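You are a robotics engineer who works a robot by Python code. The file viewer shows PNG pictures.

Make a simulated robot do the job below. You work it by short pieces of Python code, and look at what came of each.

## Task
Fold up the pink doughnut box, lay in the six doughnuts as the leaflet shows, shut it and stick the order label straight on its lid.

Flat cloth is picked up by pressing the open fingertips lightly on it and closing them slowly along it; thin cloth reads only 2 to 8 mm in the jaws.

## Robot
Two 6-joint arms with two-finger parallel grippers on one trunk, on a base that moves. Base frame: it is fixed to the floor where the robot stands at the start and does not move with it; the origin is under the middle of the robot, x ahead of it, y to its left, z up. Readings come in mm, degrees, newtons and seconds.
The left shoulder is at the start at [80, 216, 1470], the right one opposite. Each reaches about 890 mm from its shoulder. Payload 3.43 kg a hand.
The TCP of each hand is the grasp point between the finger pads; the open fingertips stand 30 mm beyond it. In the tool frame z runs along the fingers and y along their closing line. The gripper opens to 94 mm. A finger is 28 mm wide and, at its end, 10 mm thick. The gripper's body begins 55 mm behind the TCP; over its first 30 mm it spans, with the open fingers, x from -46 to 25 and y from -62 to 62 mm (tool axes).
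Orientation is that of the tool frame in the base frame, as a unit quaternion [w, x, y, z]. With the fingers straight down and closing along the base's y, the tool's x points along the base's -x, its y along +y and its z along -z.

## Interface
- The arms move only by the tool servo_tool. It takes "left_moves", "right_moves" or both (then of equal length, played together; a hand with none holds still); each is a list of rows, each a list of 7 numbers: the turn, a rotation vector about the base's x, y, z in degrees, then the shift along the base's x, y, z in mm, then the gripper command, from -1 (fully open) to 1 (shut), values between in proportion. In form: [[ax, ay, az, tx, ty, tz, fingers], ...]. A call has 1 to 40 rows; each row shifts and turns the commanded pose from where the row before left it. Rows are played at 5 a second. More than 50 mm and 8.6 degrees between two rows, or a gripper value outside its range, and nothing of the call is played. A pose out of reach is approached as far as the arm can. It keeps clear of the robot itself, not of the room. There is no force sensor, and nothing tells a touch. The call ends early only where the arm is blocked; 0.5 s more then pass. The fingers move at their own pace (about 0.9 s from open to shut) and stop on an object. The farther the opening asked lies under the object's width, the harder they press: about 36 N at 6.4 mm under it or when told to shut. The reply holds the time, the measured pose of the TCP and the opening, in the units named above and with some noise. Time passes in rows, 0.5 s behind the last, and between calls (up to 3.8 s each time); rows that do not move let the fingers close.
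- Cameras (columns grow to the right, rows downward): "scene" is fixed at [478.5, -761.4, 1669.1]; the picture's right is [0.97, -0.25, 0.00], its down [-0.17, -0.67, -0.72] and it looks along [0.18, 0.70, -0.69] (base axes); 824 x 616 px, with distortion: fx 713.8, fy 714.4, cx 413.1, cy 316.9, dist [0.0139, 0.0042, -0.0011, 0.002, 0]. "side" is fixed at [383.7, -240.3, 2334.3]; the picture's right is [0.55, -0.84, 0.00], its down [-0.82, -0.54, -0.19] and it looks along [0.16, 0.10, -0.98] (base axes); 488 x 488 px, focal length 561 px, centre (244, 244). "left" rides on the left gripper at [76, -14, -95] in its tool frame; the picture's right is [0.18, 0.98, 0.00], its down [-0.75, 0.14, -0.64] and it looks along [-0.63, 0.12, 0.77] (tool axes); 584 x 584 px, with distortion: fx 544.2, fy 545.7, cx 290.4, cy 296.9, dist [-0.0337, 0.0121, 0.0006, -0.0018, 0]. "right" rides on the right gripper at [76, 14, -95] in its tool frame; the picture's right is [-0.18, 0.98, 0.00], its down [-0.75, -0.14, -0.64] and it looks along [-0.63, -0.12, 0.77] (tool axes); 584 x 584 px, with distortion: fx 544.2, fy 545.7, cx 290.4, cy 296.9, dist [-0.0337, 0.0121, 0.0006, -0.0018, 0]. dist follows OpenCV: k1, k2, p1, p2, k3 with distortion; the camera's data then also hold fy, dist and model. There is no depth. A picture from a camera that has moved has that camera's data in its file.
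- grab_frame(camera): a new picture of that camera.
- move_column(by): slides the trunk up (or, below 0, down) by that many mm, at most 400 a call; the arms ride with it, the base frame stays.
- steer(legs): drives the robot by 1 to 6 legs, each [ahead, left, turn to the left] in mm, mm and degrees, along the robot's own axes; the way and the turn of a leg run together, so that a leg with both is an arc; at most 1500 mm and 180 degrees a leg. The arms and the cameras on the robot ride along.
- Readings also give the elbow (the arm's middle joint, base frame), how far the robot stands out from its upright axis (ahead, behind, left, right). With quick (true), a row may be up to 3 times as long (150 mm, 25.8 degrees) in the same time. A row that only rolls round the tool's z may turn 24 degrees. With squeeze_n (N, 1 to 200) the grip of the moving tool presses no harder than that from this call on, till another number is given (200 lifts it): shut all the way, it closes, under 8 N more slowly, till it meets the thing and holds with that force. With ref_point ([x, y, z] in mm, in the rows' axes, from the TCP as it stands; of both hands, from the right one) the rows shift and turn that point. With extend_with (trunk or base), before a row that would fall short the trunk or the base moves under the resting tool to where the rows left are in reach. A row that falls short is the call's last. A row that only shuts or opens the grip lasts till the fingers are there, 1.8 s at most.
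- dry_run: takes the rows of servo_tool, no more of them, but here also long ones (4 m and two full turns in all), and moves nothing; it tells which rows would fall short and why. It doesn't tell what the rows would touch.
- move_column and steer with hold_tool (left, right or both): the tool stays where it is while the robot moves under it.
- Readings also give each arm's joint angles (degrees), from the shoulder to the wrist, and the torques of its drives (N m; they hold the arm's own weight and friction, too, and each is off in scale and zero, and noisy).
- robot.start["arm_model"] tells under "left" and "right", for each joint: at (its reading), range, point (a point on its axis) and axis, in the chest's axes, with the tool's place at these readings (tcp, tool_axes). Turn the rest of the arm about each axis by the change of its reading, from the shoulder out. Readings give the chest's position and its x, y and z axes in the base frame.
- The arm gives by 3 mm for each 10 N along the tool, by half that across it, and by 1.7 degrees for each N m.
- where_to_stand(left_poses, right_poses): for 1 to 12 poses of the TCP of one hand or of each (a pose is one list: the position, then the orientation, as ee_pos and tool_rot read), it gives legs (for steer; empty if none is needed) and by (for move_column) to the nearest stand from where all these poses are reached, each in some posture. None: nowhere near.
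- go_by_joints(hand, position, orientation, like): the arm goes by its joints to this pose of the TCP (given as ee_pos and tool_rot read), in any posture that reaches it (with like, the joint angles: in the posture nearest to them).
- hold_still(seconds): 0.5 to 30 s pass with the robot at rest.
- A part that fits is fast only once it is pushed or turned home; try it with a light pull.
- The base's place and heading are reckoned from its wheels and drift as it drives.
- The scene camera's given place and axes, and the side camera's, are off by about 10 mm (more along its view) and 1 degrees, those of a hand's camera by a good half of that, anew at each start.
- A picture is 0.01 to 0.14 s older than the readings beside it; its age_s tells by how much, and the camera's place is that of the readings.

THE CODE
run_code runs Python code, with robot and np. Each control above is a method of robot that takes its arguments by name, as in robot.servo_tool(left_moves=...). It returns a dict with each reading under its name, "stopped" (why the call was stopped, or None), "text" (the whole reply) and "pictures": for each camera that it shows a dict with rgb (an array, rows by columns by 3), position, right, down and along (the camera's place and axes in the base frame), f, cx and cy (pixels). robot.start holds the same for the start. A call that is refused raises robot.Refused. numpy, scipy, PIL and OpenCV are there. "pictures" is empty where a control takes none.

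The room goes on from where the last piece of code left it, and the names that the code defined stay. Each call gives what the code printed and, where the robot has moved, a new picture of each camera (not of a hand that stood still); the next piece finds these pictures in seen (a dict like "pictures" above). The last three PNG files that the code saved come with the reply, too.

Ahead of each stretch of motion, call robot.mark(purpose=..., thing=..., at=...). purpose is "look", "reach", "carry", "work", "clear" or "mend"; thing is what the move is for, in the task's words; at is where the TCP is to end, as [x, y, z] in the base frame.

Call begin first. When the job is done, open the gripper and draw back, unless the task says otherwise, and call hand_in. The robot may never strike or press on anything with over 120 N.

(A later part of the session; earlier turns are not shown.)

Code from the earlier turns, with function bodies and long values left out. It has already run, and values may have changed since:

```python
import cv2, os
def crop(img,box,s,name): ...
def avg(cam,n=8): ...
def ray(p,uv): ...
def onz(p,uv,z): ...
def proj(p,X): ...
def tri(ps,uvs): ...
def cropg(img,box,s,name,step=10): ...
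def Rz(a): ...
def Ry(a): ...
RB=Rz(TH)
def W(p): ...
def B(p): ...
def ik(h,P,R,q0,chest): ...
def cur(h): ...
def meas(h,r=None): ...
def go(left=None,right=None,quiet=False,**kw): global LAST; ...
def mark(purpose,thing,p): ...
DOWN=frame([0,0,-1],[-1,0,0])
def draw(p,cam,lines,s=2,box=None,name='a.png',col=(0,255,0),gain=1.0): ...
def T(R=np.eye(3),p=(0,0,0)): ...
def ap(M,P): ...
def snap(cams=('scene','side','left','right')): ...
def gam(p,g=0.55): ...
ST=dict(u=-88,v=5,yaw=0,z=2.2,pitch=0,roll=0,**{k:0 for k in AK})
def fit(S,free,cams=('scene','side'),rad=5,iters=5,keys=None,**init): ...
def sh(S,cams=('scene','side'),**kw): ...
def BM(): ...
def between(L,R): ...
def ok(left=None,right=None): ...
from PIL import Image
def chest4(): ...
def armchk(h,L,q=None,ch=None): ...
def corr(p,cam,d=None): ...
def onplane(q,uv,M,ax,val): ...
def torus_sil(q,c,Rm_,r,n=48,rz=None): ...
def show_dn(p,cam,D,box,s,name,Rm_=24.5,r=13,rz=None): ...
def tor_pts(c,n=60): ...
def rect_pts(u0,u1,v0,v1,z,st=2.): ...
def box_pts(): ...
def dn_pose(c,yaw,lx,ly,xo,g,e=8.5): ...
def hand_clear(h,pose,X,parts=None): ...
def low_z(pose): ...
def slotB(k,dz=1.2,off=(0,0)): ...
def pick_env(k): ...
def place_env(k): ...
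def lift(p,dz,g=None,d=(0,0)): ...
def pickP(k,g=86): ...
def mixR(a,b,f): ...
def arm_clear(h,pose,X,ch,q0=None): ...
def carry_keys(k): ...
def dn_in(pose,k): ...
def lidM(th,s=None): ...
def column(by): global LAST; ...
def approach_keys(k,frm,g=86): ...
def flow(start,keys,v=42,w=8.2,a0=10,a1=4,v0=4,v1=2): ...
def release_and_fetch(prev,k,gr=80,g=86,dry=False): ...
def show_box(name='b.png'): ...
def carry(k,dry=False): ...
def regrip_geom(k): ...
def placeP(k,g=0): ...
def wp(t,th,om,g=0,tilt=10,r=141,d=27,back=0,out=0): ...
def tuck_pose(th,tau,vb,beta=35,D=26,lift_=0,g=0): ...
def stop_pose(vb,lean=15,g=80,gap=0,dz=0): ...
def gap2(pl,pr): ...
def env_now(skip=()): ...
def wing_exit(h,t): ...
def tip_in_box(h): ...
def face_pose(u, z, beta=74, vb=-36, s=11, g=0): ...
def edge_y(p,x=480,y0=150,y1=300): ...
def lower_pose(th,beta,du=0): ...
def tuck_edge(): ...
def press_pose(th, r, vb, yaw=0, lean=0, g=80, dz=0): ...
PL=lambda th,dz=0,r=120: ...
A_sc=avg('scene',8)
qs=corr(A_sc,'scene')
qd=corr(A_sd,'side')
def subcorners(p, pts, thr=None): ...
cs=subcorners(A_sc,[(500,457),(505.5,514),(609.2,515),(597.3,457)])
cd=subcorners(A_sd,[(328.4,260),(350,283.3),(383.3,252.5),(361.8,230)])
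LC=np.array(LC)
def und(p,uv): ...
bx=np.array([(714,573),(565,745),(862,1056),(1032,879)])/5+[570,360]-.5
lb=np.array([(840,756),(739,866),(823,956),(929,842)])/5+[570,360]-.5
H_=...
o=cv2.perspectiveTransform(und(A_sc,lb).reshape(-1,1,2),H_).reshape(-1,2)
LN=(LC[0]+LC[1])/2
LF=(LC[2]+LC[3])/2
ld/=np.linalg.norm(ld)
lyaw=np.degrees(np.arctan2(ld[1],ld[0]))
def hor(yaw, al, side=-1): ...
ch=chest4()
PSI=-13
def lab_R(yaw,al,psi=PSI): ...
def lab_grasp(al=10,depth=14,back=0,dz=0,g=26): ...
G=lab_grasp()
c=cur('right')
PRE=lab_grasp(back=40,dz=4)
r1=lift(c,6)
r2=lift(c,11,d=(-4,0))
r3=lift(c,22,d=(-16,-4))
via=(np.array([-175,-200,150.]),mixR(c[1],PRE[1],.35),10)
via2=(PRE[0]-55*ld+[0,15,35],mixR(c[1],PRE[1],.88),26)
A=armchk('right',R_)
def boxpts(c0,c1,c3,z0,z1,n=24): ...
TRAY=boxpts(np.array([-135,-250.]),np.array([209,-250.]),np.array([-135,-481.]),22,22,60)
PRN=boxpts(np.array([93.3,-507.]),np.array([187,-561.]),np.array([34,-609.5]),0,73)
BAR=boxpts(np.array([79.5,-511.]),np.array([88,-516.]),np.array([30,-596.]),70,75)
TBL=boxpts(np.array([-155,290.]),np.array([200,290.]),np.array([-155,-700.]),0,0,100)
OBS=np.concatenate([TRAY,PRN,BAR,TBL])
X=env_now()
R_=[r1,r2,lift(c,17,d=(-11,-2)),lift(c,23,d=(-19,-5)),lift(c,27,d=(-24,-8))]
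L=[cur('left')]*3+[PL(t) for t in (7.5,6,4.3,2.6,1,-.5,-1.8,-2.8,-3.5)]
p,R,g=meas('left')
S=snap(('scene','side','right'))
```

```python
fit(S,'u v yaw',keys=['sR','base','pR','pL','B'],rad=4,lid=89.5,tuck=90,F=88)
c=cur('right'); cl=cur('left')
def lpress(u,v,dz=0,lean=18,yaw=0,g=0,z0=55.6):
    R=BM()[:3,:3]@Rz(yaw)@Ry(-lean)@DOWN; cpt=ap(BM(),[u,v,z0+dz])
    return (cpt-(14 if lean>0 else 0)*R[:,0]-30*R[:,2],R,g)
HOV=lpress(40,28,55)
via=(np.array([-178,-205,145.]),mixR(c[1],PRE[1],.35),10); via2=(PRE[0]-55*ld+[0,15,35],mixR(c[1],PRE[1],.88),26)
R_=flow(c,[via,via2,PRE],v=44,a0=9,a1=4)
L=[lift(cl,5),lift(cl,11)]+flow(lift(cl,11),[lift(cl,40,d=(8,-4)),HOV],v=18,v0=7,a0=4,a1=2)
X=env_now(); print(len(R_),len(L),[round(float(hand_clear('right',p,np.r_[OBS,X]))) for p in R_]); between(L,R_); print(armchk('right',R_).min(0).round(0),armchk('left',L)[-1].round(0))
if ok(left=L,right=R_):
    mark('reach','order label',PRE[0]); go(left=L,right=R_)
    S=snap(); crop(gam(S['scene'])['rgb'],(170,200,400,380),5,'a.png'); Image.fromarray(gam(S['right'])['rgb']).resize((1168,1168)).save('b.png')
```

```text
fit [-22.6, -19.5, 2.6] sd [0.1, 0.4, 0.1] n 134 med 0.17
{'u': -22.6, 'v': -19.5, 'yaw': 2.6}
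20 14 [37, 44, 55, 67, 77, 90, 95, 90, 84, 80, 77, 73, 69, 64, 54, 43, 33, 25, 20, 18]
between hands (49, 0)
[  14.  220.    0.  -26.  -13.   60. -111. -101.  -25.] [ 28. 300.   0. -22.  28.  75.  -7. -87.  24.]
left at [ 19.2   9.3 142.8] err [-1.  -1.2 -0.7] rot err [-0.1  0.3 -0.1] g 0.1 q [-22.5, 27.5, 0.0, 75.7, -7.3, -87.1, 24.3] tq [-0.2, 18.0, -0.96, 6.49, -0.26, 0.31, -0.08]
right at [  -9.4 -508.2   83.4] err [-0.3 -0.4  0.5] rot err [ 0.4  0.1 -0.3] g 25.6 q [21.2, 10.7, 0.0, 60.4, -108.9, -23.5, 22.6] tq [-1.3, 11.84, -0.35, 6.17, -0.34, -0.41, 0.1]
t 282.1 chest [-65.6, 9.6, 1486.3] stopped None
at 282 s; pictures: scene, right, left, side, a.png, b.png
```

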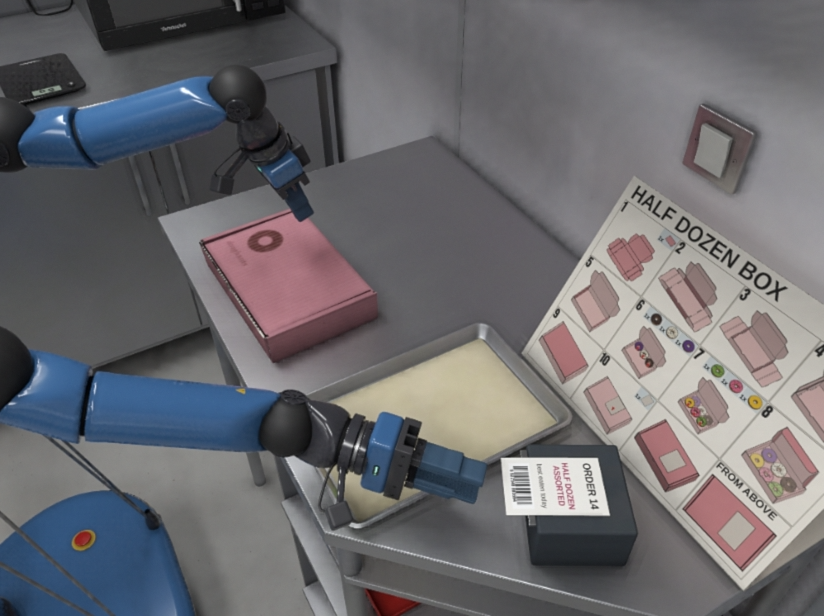

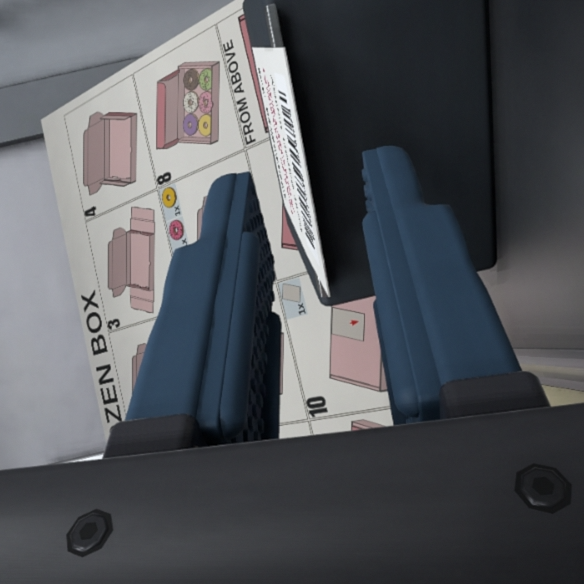

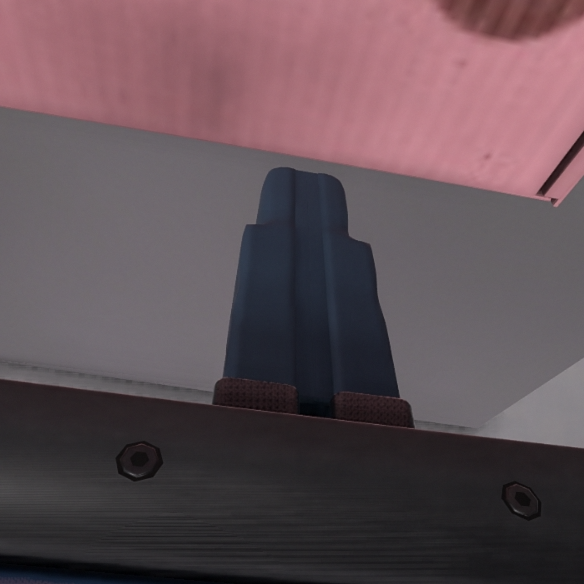

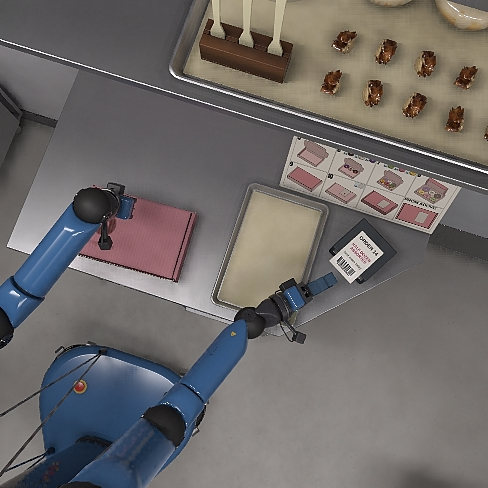

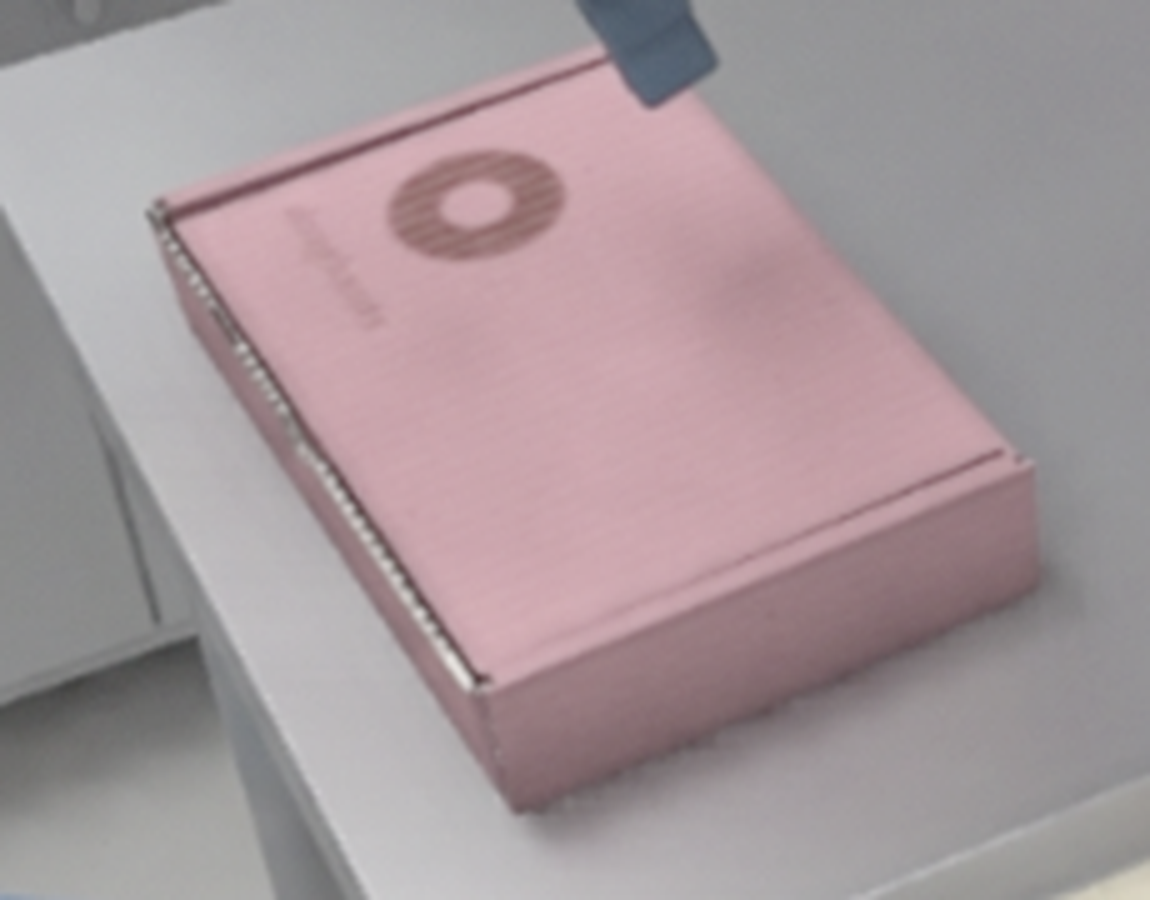

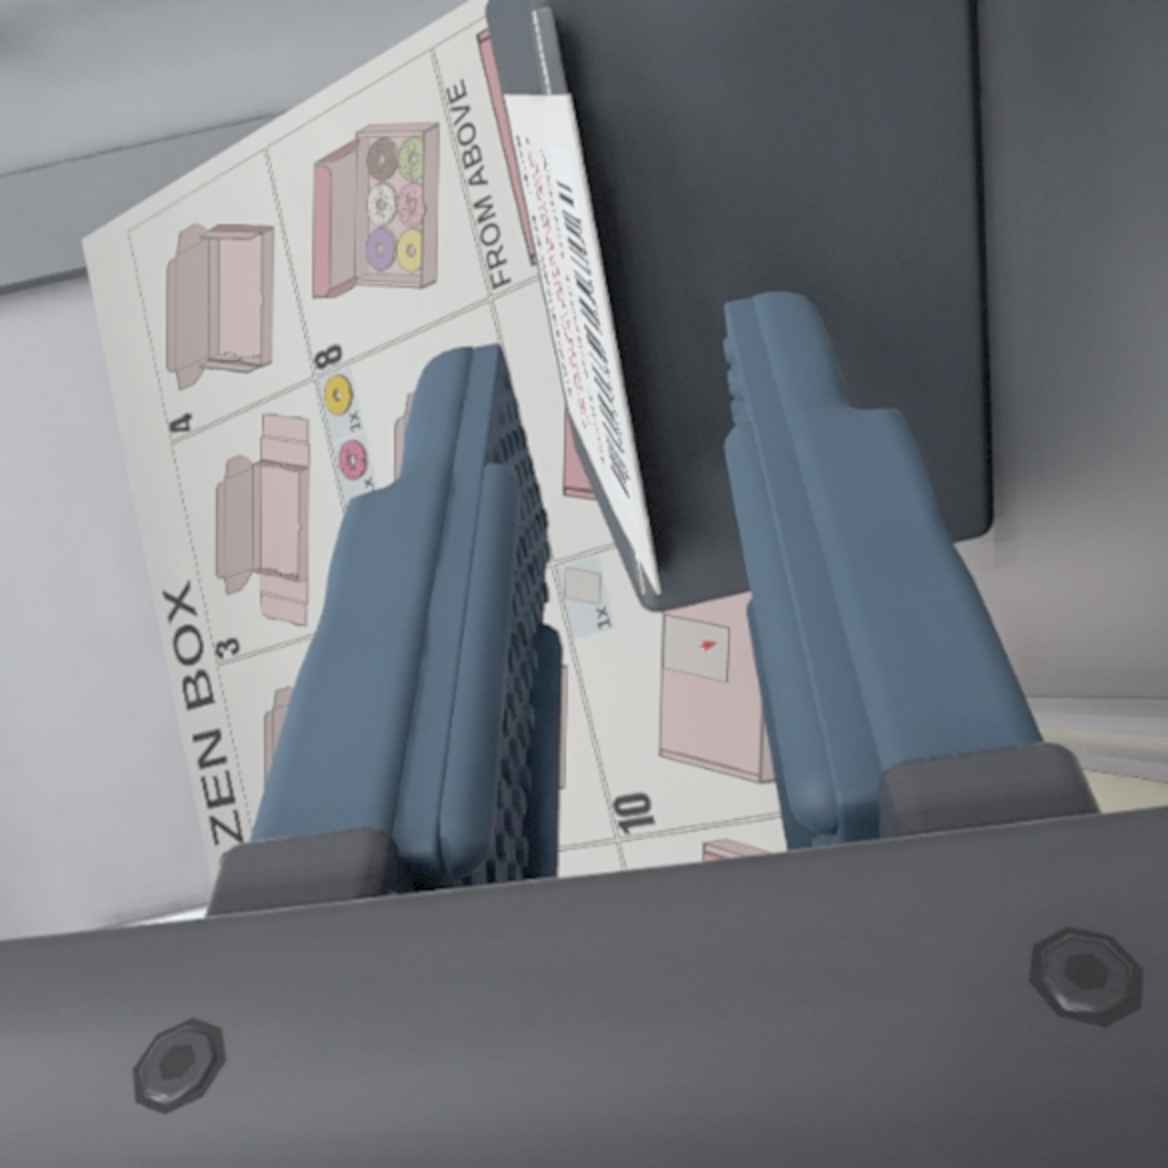

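```python
qr=corr(S['right'],'right')
print(proj(qr,W(LC))*2)
obs=np.array([(660,593),(570,95),(504,94),(566,405)])/2-.25
for i in range(4):
    X3,e=tri([qs,qd,qr],[cs[i],cd[i],obs[i]]); d=ray(qr,obs[i])[0]@RB; o=B(qr['position']); t=(LC[i]-o)@d
    print(B(X3),np.round(e,1),'nearest on the hand ray',o+t*d, (o+t*d-LC[i]))
draw(gam(S['right']),'right',[np.r_[LC,LC[:1]]],s=4,box=(200,0,420,320),name='a.png')
print(B(onz(qr,np.array([(975,0),(993,530)])/2,880)))
```

```text
[[656.3 594.3]
 [565.2  86.3]
 [502.1  85.2]
 [568.  405.7]]
[  54.1 -508.4   74.6] [0.3 0.2 0.2] nearest on the hand ray [  53.9 -508.5   74.5] [-0.1 -0.2 -0.6]
[  15.8 -573.9   74.8] [0.3 0.6 0.6] nearest on the hand ray [  16.  -573.3   74.9] [ 0.5  1.  -0.4]
[ 114.5 -631.4   75.7] [0.5 0.7 1.1] nearest on the hand ray [ 115.  -630.4   75.9] [0.9 1.5 0.1]
[ 152.5 -566.2   76. ] [0.1 0.3 0.2] nearest on the hand ray [ 152.7 -566.4   76.1] [-0.1 -0.4  0.6]
[[  48.6 -593.     0. ]
 [  96.6 -507.9    0. ]]
at 282 s; pictures: a.png
```

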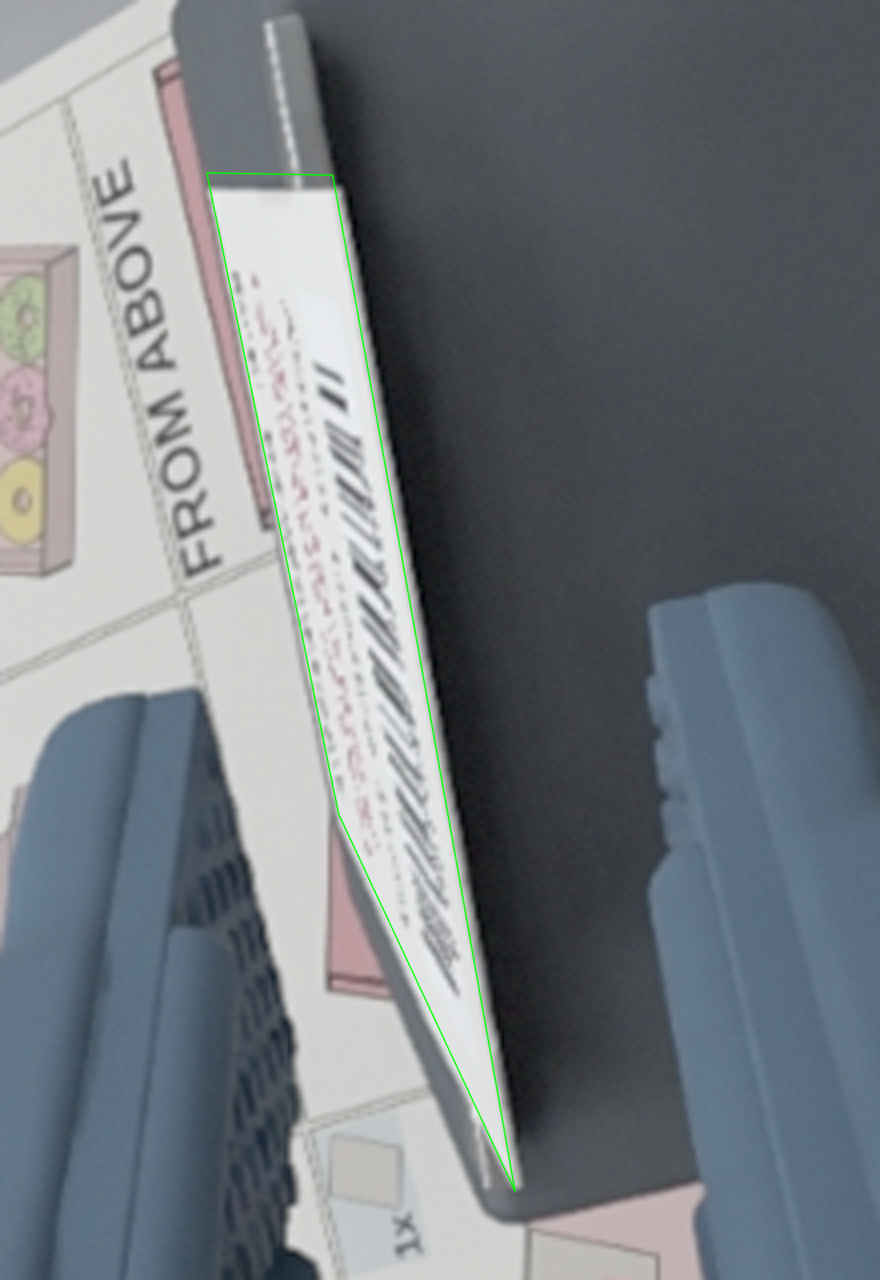

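```python
G=lab_grasp(depth=15.5,dz=.8,g=14)
R_=flow(cur('right'),[G],v=14,v0=4,a0=5,a1=2.5,v1=1.5)
R_+=[(G[0],G[1],0)]
print(len(R_),[round(float(hand_clear('right',p,OBS)),1) for p in R_])
mark('reach','order label',G[0]); go(right=R_,squeeze_n=20)
S=snap(('scene','side','right')); crop(gam(S['scene'])['rgb'],(420,410,660,580),5,'a.png'); Image.fromarray(gam(S['right'])['rgb']).resize((1168,1168)).save('b.png')
```

```text
7 [17.0, 16.2, 15.3, 14.7, 10.5, 8.0, 6.0]
left at [ 19.2   9.7 142.1] err [-1.  -0.8 -1.4] rot err [-0.1  0.2 -0.1] g 0.1 q [-22.4, 27.5, 0.0, 75.7, -7.3, -87.1, 24.3] tq [0.02, 18.05, -0.98, 6.51, -0.19, 0.32, -0.14]
right at [  25.6 -529.    83.6] err [-1.1 -0.2  4. ] rot err [-0.3 -1.1 -0.2] g 0.2 q [22.2, 19.9, 0.0, 45.9, -123.5, -25.7, 38.0] tq [-1.36, 10.54, -0.41, 2.74, -0.04, 0.49, -0.08]
t 284.7 chest [-65.9, 11.6, 1485.8] stopped None
at 285 s; pictures: scene, right, side, a.png, b.png
```

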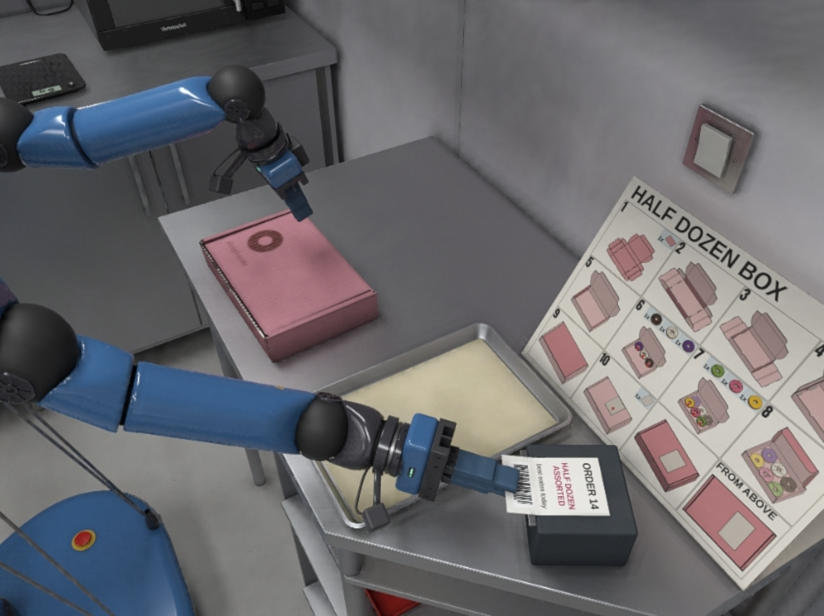

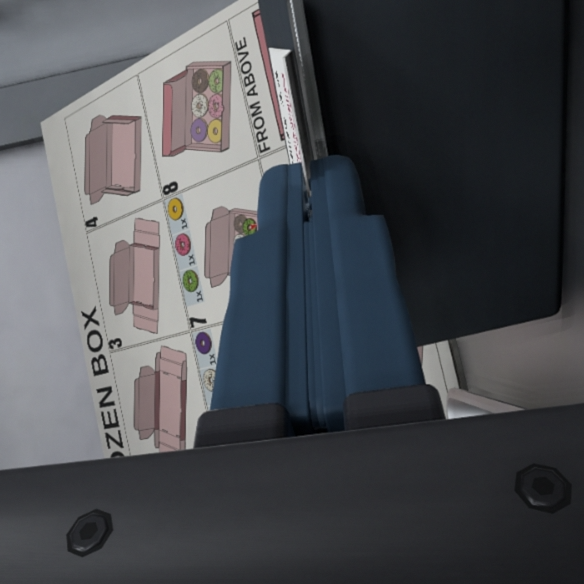

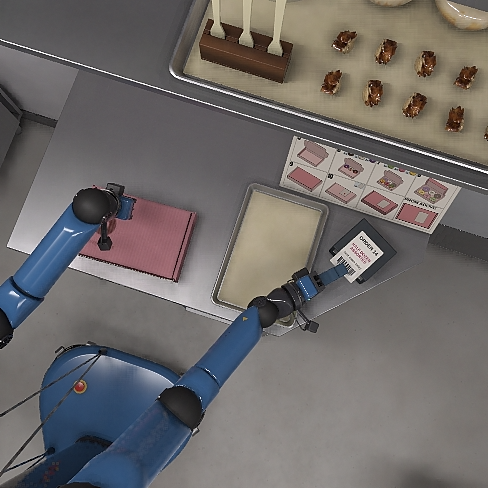

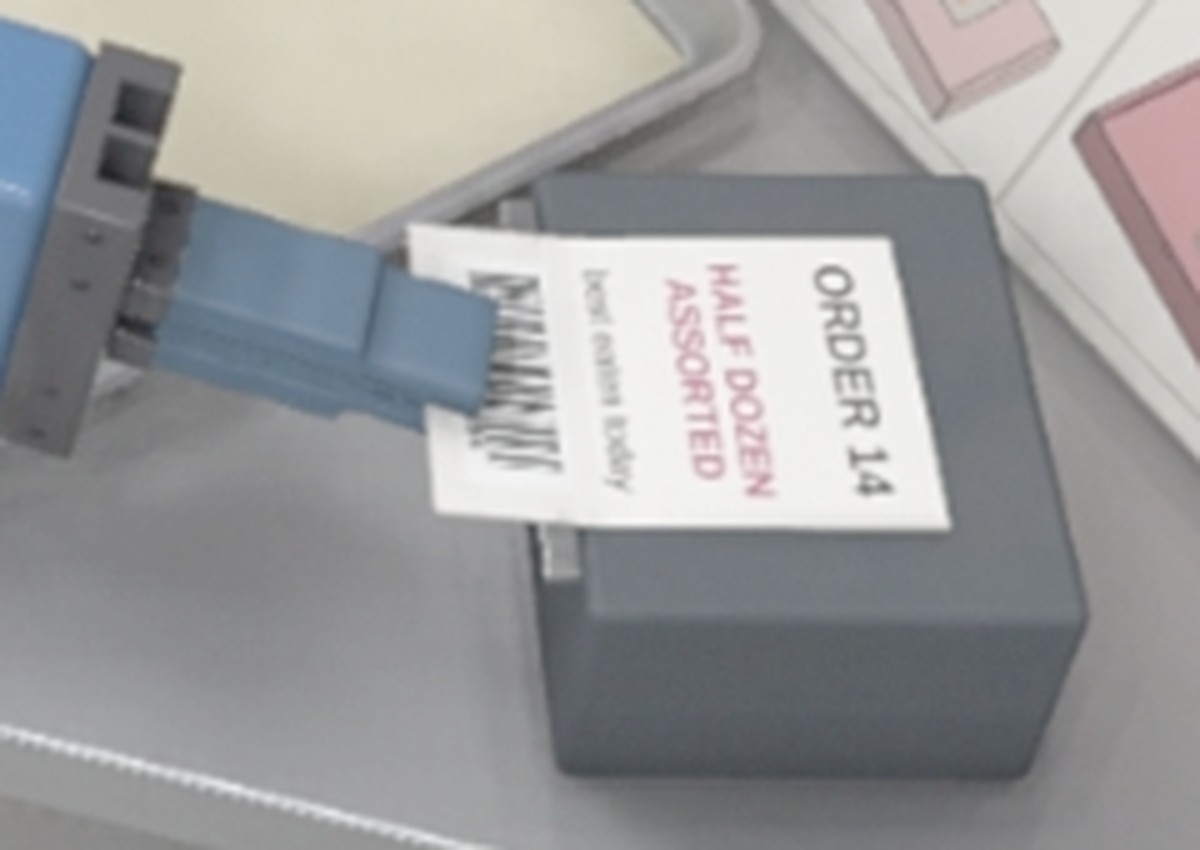

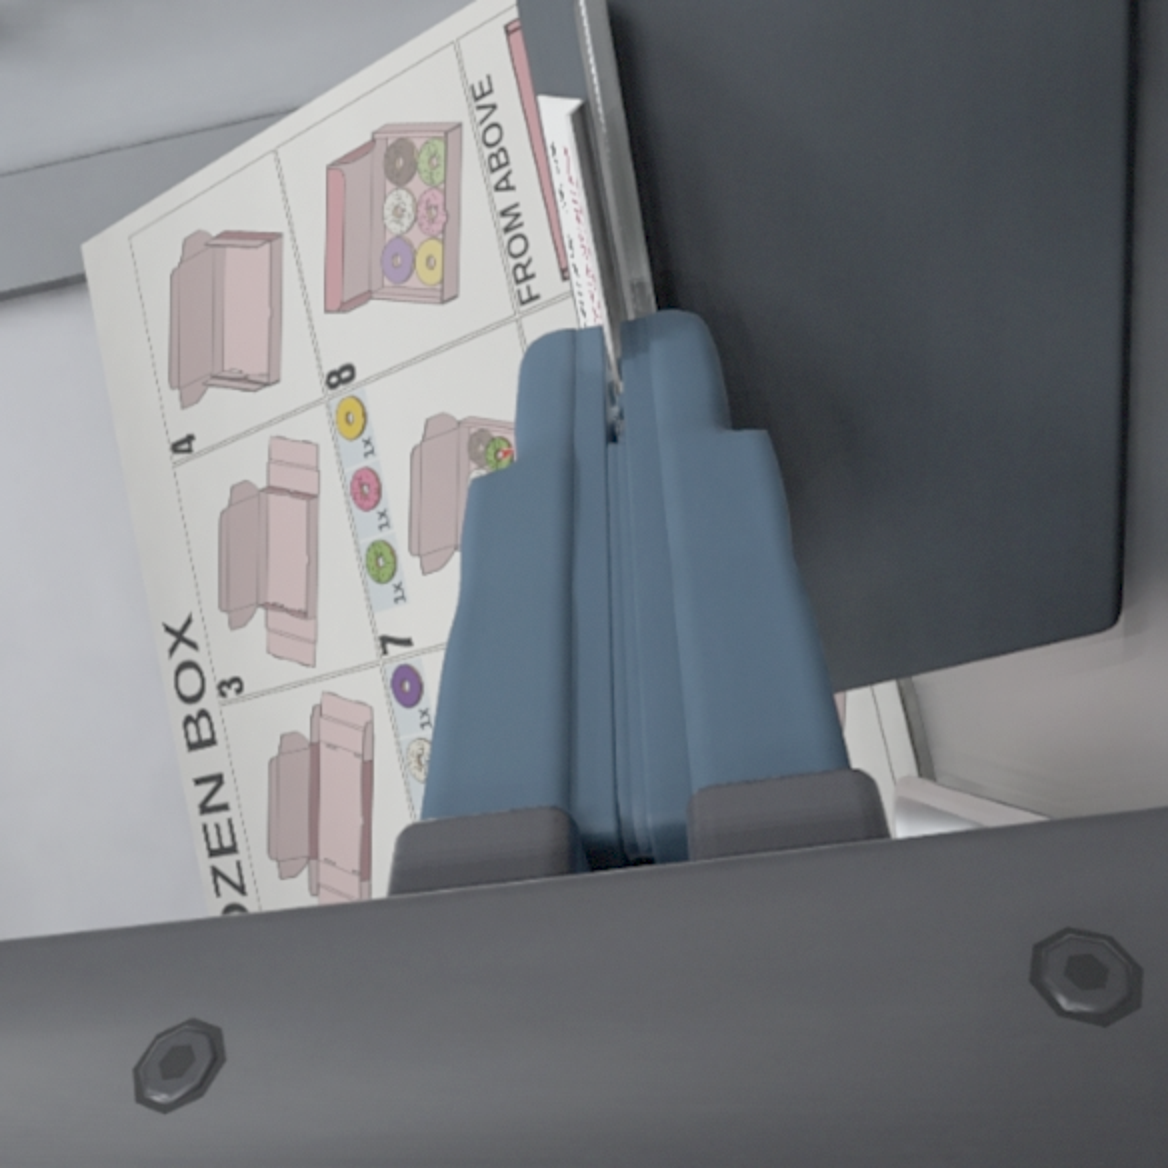

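```python
c=cur('right')
R_=[(c[0]+[0,0,dz]-b*ld,c[1],0) for dz,b in[(5,0),(10,0),(17,.5),(26,2),(36,5),(44,9),(48,12)]]
mark('carry','order label',R_[-1][0]); go(right=R_)
S=snap(('scene','side','right')); crop(gam(S['scene'])['rgb'],(420,380,660,570),5,'a.png'); Image.fromarray(gam(S['right'])['rgb']).resize((1168,1168)).save('b.png')
```

```text
left at [ 19.1   9.2 143.4] err [-1.  -1.3 -0.1] rot err [-0.1  0.3 -0.1] g 0.1 q [-22.4, 27.5, 0.0, 75.7, -7.3, -87.1, 24.3] tq [-0.05, 18.21, -0.97, 6.49, -0.21, 0.34, -0.14]
right at [  16.1 -521.   126.3] err [-0.2  1.8 -1.3] rot err [ 0.   0.2 -0.2] g 0.2 q [21.7, 12.8, 0.0, 65.8, -91.9, -21.7, 3.7] tq [-1.11, 13.45, -0.06, 6.01, -0.43, -0.13, 0.14]
t 286.4 chest [-65.6, 10.7, 1486.0] stopped None
at 286 s; pictures: scene, right, side, a.png, b.png
```

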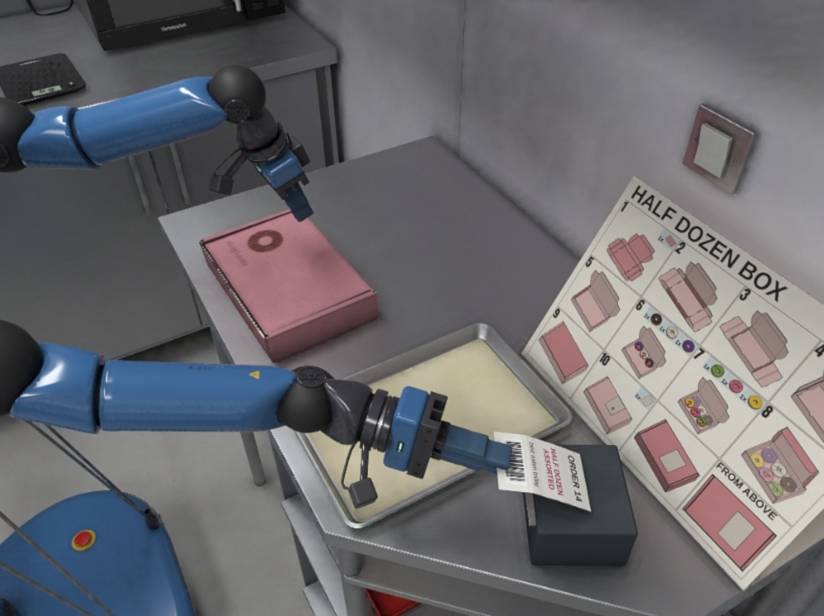

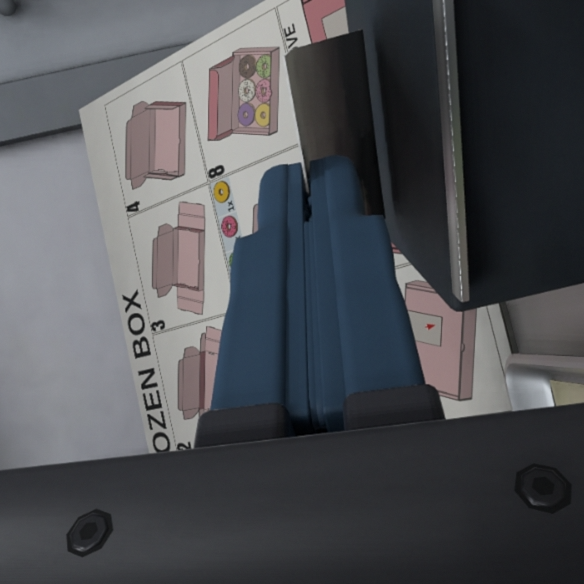

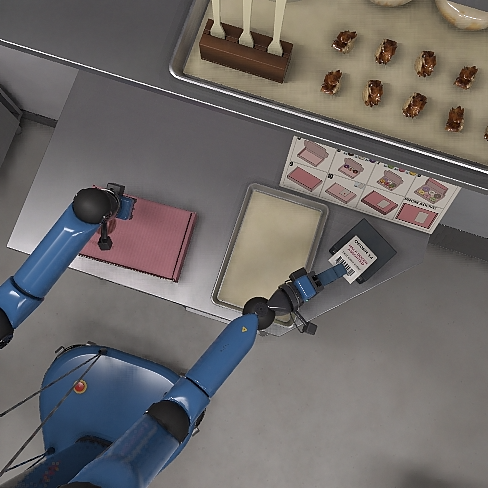

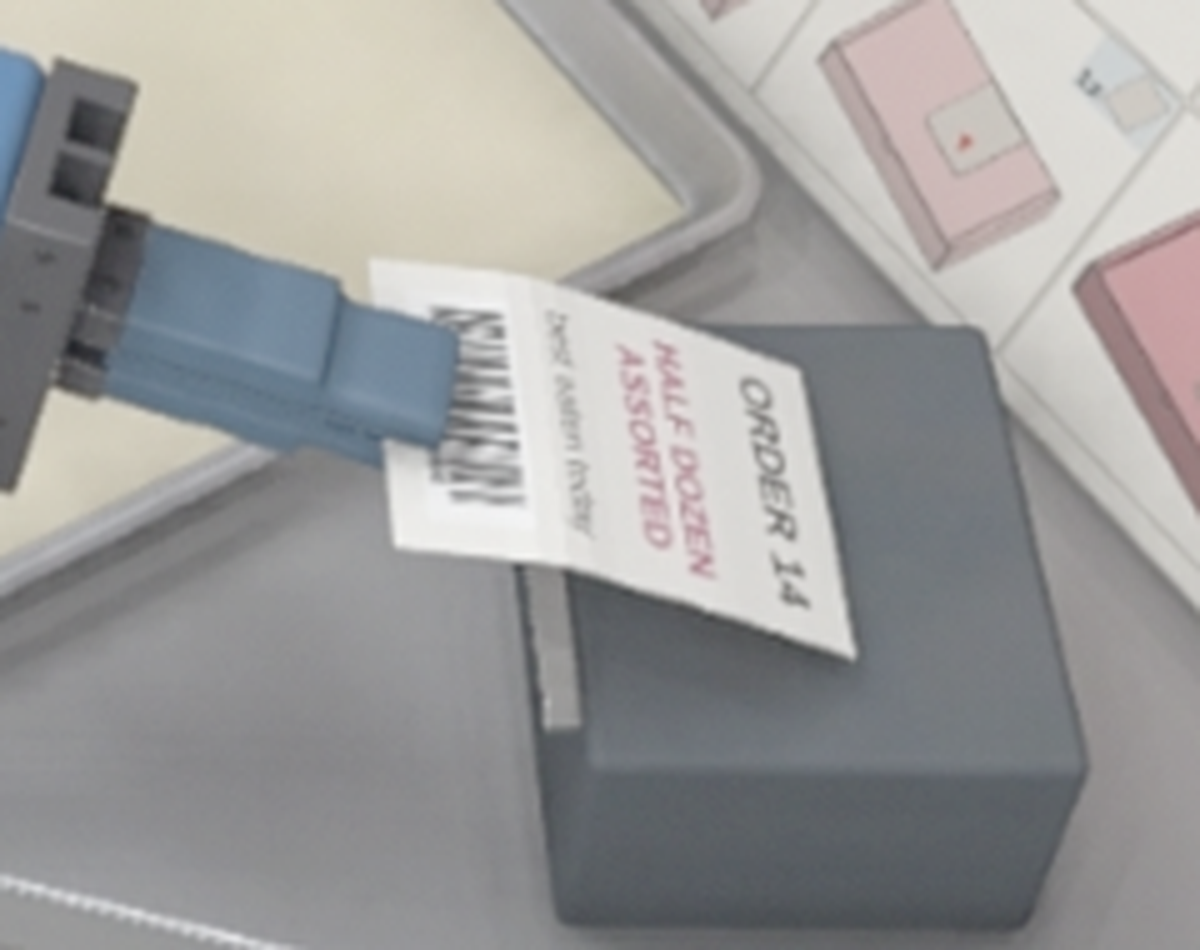

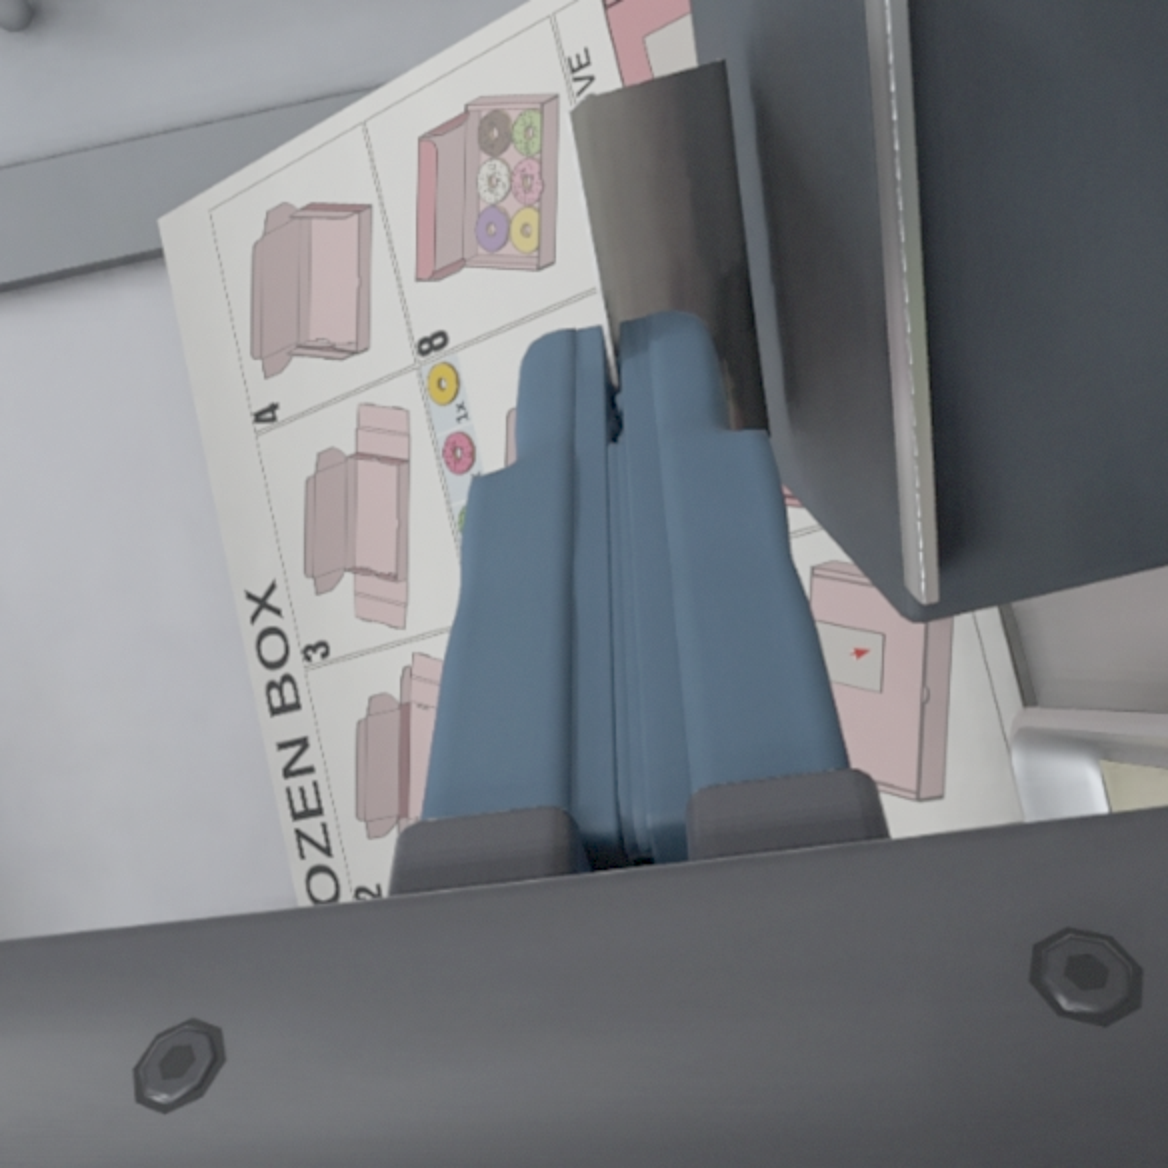

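```python
A1=avg('scene',5); A2=avg('side',5); A3=avg('right',3)
cropg(gam(A1,1.2)['rgb'],(485,420,605,520),10,'a.png'); cropg(gam(A2,1.0)['rgb'],(315,220,390,295),14,'b.png'); cropg(gam(A3,.6)['rgb'],(260,10,420,230),5,'c.png')
```

```text
at 286 s; pictures: a.png, b.png, c.png
```

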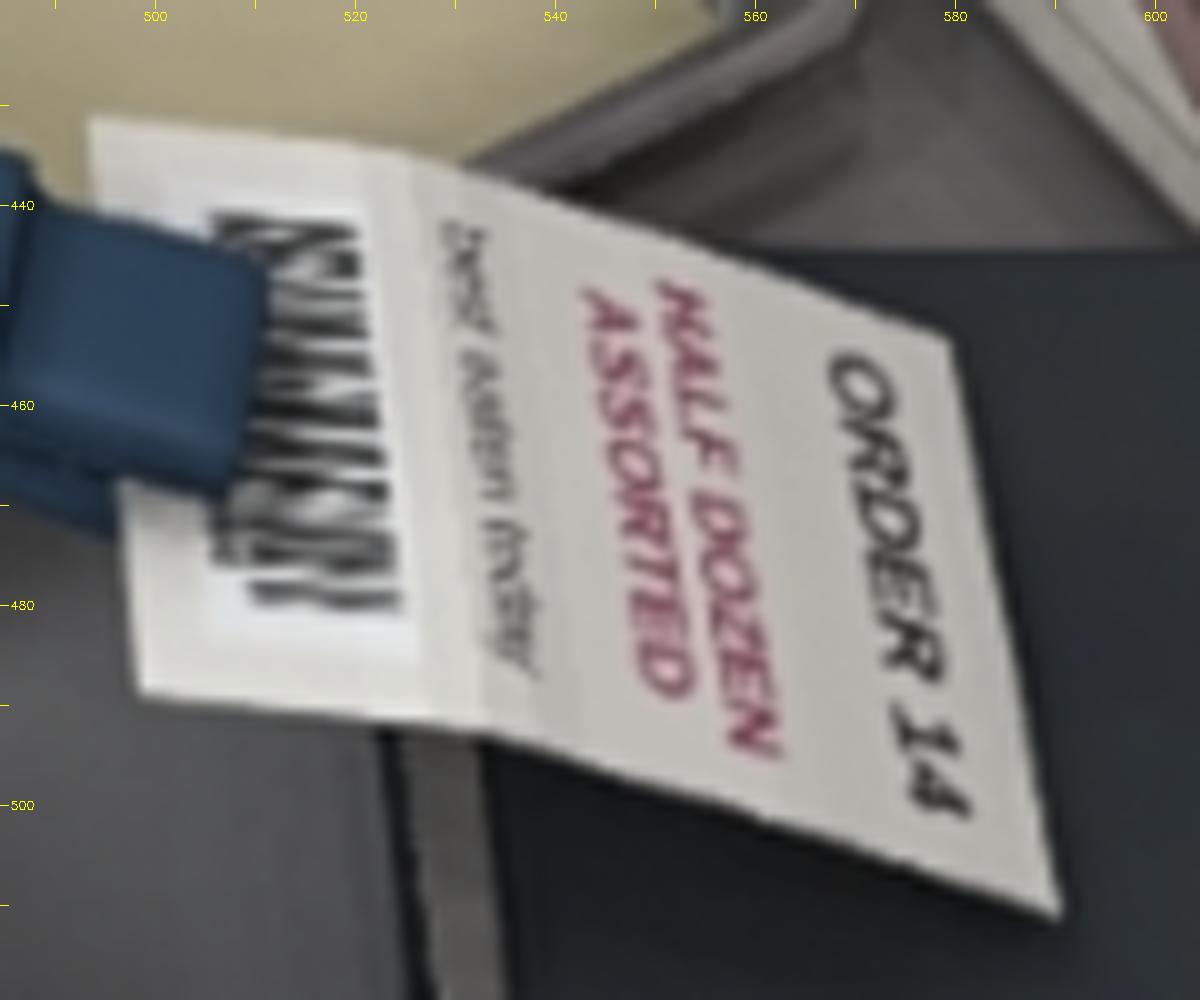

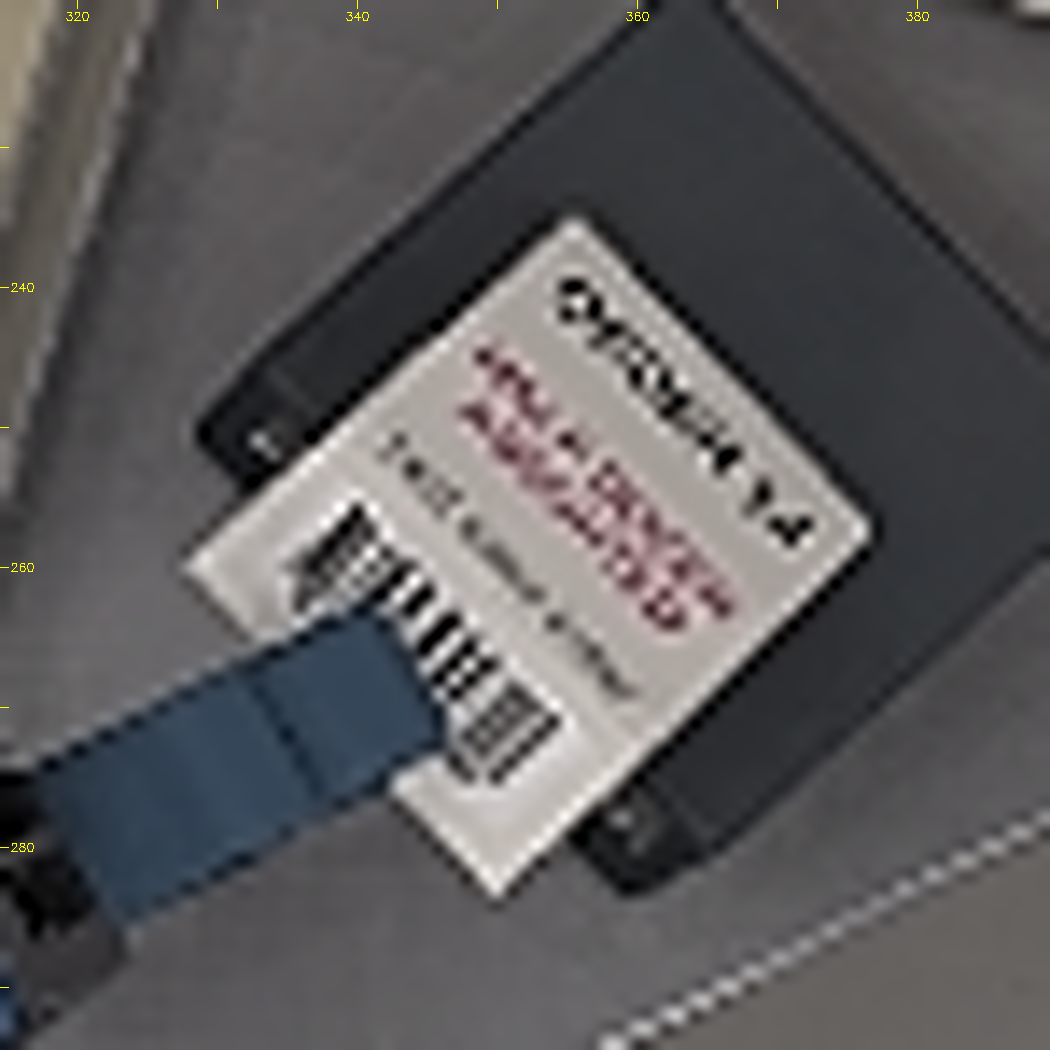

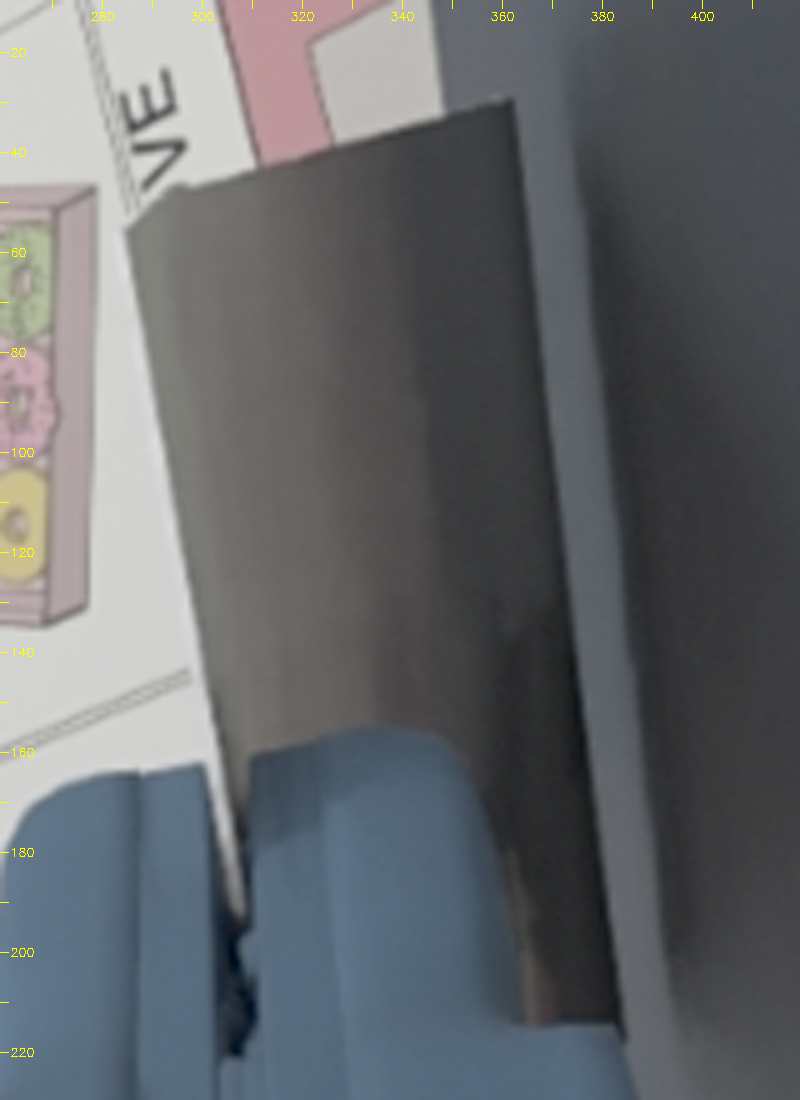

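```python
q1=corr(A1,'scene'); q2=corr(A2,'side'); q3=corr(A3,'right')
s_=np.array([(88,117),(140,694),(1064,922),(951,340),(410,152),(483,735)])/10+[485,420]-.5
d_=np.array([(182,570),(496,902),(880,535),(575,212)])/14+[315,220]-.5
r_={1:np.array([125,232])/5+[260,10]-.5,2:np.array([514,99])/5+[260,10]-.5}
P_,Q_,_=meas('right'); LH=[]
for i in range(4):
    X3,e=tri([q1,q2]+([q3] if i in r_ else []),[s_[i],d_[i]]+([r_[i]] if i in r_ else [])); x=B(X3); LH.append(x); print(x,np.round(e,1),'tool',(x-P_)@Q_)
LH=np.array(LH); print([np.linalg.norm(LH[i]-LH[i-1]).round(1) for i in range(4)])
n0=(LH[0]+LH[1])/2; f0=(LH[2]+LH[3])/2; d=f0-n0; print(d,np.degrees(np.arctan2(d[1],d[0])),np.degrees(np.arctan2(*(LH[0]-LH[1])[[1,0]])),np.degrees(np.arctan2(*(LH[3]-LH[2])[[1,0]])))
for i,j in((4,0),(5,1)):
    M=T(Rz(np.degrees(np.arctan2(d[1],d[0]))),LH[j]); print('bend',onplane(q1,s_[i],M,1,0))
```

```text
[  44.1 -501.3  123.3] [0.9 0.9] tool [-33.6   0.4   7.1]
[   6.1 -567.2  123.3] [0.6 0.9 0.5] tool [40.3  0.4 24.9]
[  96.9 -619.7   79.9] [0.4 0.9 1.2] tool [ 14.4  24.5 132.7]
[ 135.6 -553.4   80. ] [0.2 0.2] tool [-60.3  24.4 115. ]
[np.float64(113.8), np.float64(76.0), np.float64(113.5), np.float64(76.7)]
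[ 91.1 -52.3 -43.4] -29.843299874339525 60.00007801224797 59.7655140973399
bend [38.1  0.  -6.3]
bend [37.7  0.  -7.5]
at 286 s; pictures: none, as the robot has not moved
```

```python
SA={'scene':A1,'side':A2}
fit(SA,'u v yaw',keys=['sR','sL','base','pR','pL','B','F'],rad=3,lid=89.6,tuck=90,F=88)
sh(SA,boxes={'scene':((180,190,400,380),5.5),'side':((70,170,215,300),8)},keys=['sR','sL','base','pR','pL','B','F','lid'])
LT=(LH-P_)@Q_                       # label corners in the tool frame
# label frame in the tool: origin on the bend line, x along the tab, z up
yl=(LT[0]-LT[1]+LT[3]-LT[2]); yl/=np.linalg.norm(yl); yl[1]=0; yl/=np.linalg.norm(yl); zl=np.array([0,-1.,0]); xl=np.cross(yl,zl)
TL=np.eye(4); TL[:3,:3]=np.c_[xl,yl,zl]; TL[:3,3]=(LT[0]+LT[1])/2+38*xl; print(TL.round(3)); FAR=((LT[2]+LT[3])/2-TL[:3,3])@TL[:3,:3]; print(FAR)
def lidz(u): return 55.6-(87.3-u)*np.tan(np.radians(1.4))
def lab_pose(hu,hz,gam_,v=-40.5,g=0,dyaw=0):
    M=BM()@T(Rz(dyaw)@Ry(gam_),(hu,v,hz))@np.linalg.inv(TL); return (M[:3,3],M[:3,:3],g)
def lab_pts(pose):
    return LT@pose[1].T+pose[0]
fo=Ry(10)@FAR; print(fo)
HV=lab_pose(57-fo[0],lidz(57)+8-fo[2],10); print(HV[0],ap(np.linalg.inv(BM()),lab_pts(HV)) if True else 0)
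c=cur('right'); v1=(c[0]+[-18,25,16],mixR(c[1],HV[1],.06),0); v2=((c[0]+HV[0])/2+[-15,0,30],mixR(c[1],HV[1],.5),0); v3=(HV[0]+[0,-45,24],mixR(c[1],HV[1],.95),0)
R_=flow(c,[v1,v2,v3,HV],v=38,a0=6,a1=3.5); print(len(R_)); print(armchk('right',R_).round(0)); between([cur('left')],R_)
X=env_now(); print([round(float(hand_clear('right',p,np.r_[OBS,X]))) for p in R_]); print([lab_pts(p)[2:,2].min().round() for p in R_]); print([lab_pts(p)[3,1].round() for p in R_])
```

```text
fit [-22.6, -18.6, 2.4] sd [0.2, 0.3, 0.1] n 217 med 0.43
{'u': -22.6, 'v': -18.6, 'yaw': 2.4}
[[-0.2 -1.   0.  -5.5]
 [ 0.   0.  -1.   0.4]
 [ 1.  -0.2  0.  52.9]
 [ 0.   0.   0.   1. ]]
[ 73.1   0.5 -24. ]
[ 67.8   0.5 -36.4]
[-83.8 -54.8 108.8] [[-48.3  -2.5 105.8]
 [-48.2 -78.5 105.8]
 [ 56.9 -78.4  62.8]
 [ 57.1  -1.6  62.9]]
21
[[ 66. 314.   0.  22.  12.  68. -89. -21.   1.]
 [ 70. 303.   0.  21.  10.  72. -84. -21.  -5.]
 [ 70. 288.   0.  20.   7.  77. -80. -21. -10.]
 [ 66. 272.   0.  18.   4.  81. -77. -21. -12.]
 [ 63. 257.   0.  16.   1.  84. -76. -22. -13.]
 [ 59. 243.   0.  12.  -2.  88. -76. -24. -13.]
 [ 56. 233.   0.   7.  -5.  91. -76. -27. -13.]
 [ 54. 227.   0.   2.  -7.  93. -77. -29. -11.]
 [ 53. 226.   0.  -4.  -8.  94. -78. -32. -10.]
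 [ 51. 227.   0. -10. -10.  96. -79. -35.  -9.]
 [ 51. 229.   0. -15. -11.  96. -80. -38.  -7.]
 [ 51. 233.   0. -21. -11.  96. -81. -41.  -6.]
 [ 51. 235.   0. -25. -11.  96. -82. -43.  -5.]
 [ 52. 236.   0. -30. -10.  95. -82. -45.  -4.]
 [ 54. 236.   0. -33.  -9.  93. -83. -47.  -3.]
 [ 56. 235.   0. -36.  -8.  91. -83. -48.  -2.]
 [ 58. 232.   0. -38.  -7.  89. -84. -49.  -0.]
 [ 60. 229.   0. -39.  -6.  86. -85. -50.   2.]
 [ 61. 227.   0. -40.  -5.  84. -86. -51.   3.]
 [ 62. 226.   0. -41.  -4.  83. -86. -52.   4.]
 [ 62. 225.   0. -41.  -4.  82. -86. -52.   5.]]
between hands (23, 17)
[53, 63, 77, 79, 81, 82, 82, 83, 83, 76, 56, 49, 50, 49, 48, 46, 42, 37, 34, 32, 31]
[np.float64(85.0), np.float64(92.0), np.float64(98.0), np.float64(99.0), np.float64(100.0), np.float64(101.0), np.float64(102.0), np.float64(102.0), np.float64(102.0), np.float64(102.0), np.float64(101.0), np.float64(99.0), np.float64(96.0), np.float64(93.0), np.float64(90.0), np.float64(87.0), np.float64(81.0), np.float64(74.0), np.float64(69.0), np.float64(65.0), np.float64(63.0)]
[np.float64(-550.0), np.float64(-540.0), np.float64(-523.0), np.float64(-497.0), np.float64(-465.0), np.float64(-426.0), np.float64(-385.0), np.float64(-343.0), np.float64(-302.0), np.float64(-260.0), np.float64(-219.0), np.float64(-181.0), np.float64(-147.0), np.float64(-116.0), np.float64(-89.0), np.float64(-66.0), np.float64(-49.0), np.float64(-37.0), np.float64(-28.0), np.float64(-21.0), np.float64(-18.0)]
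at 286 s; pictures: a.png, b.png
```

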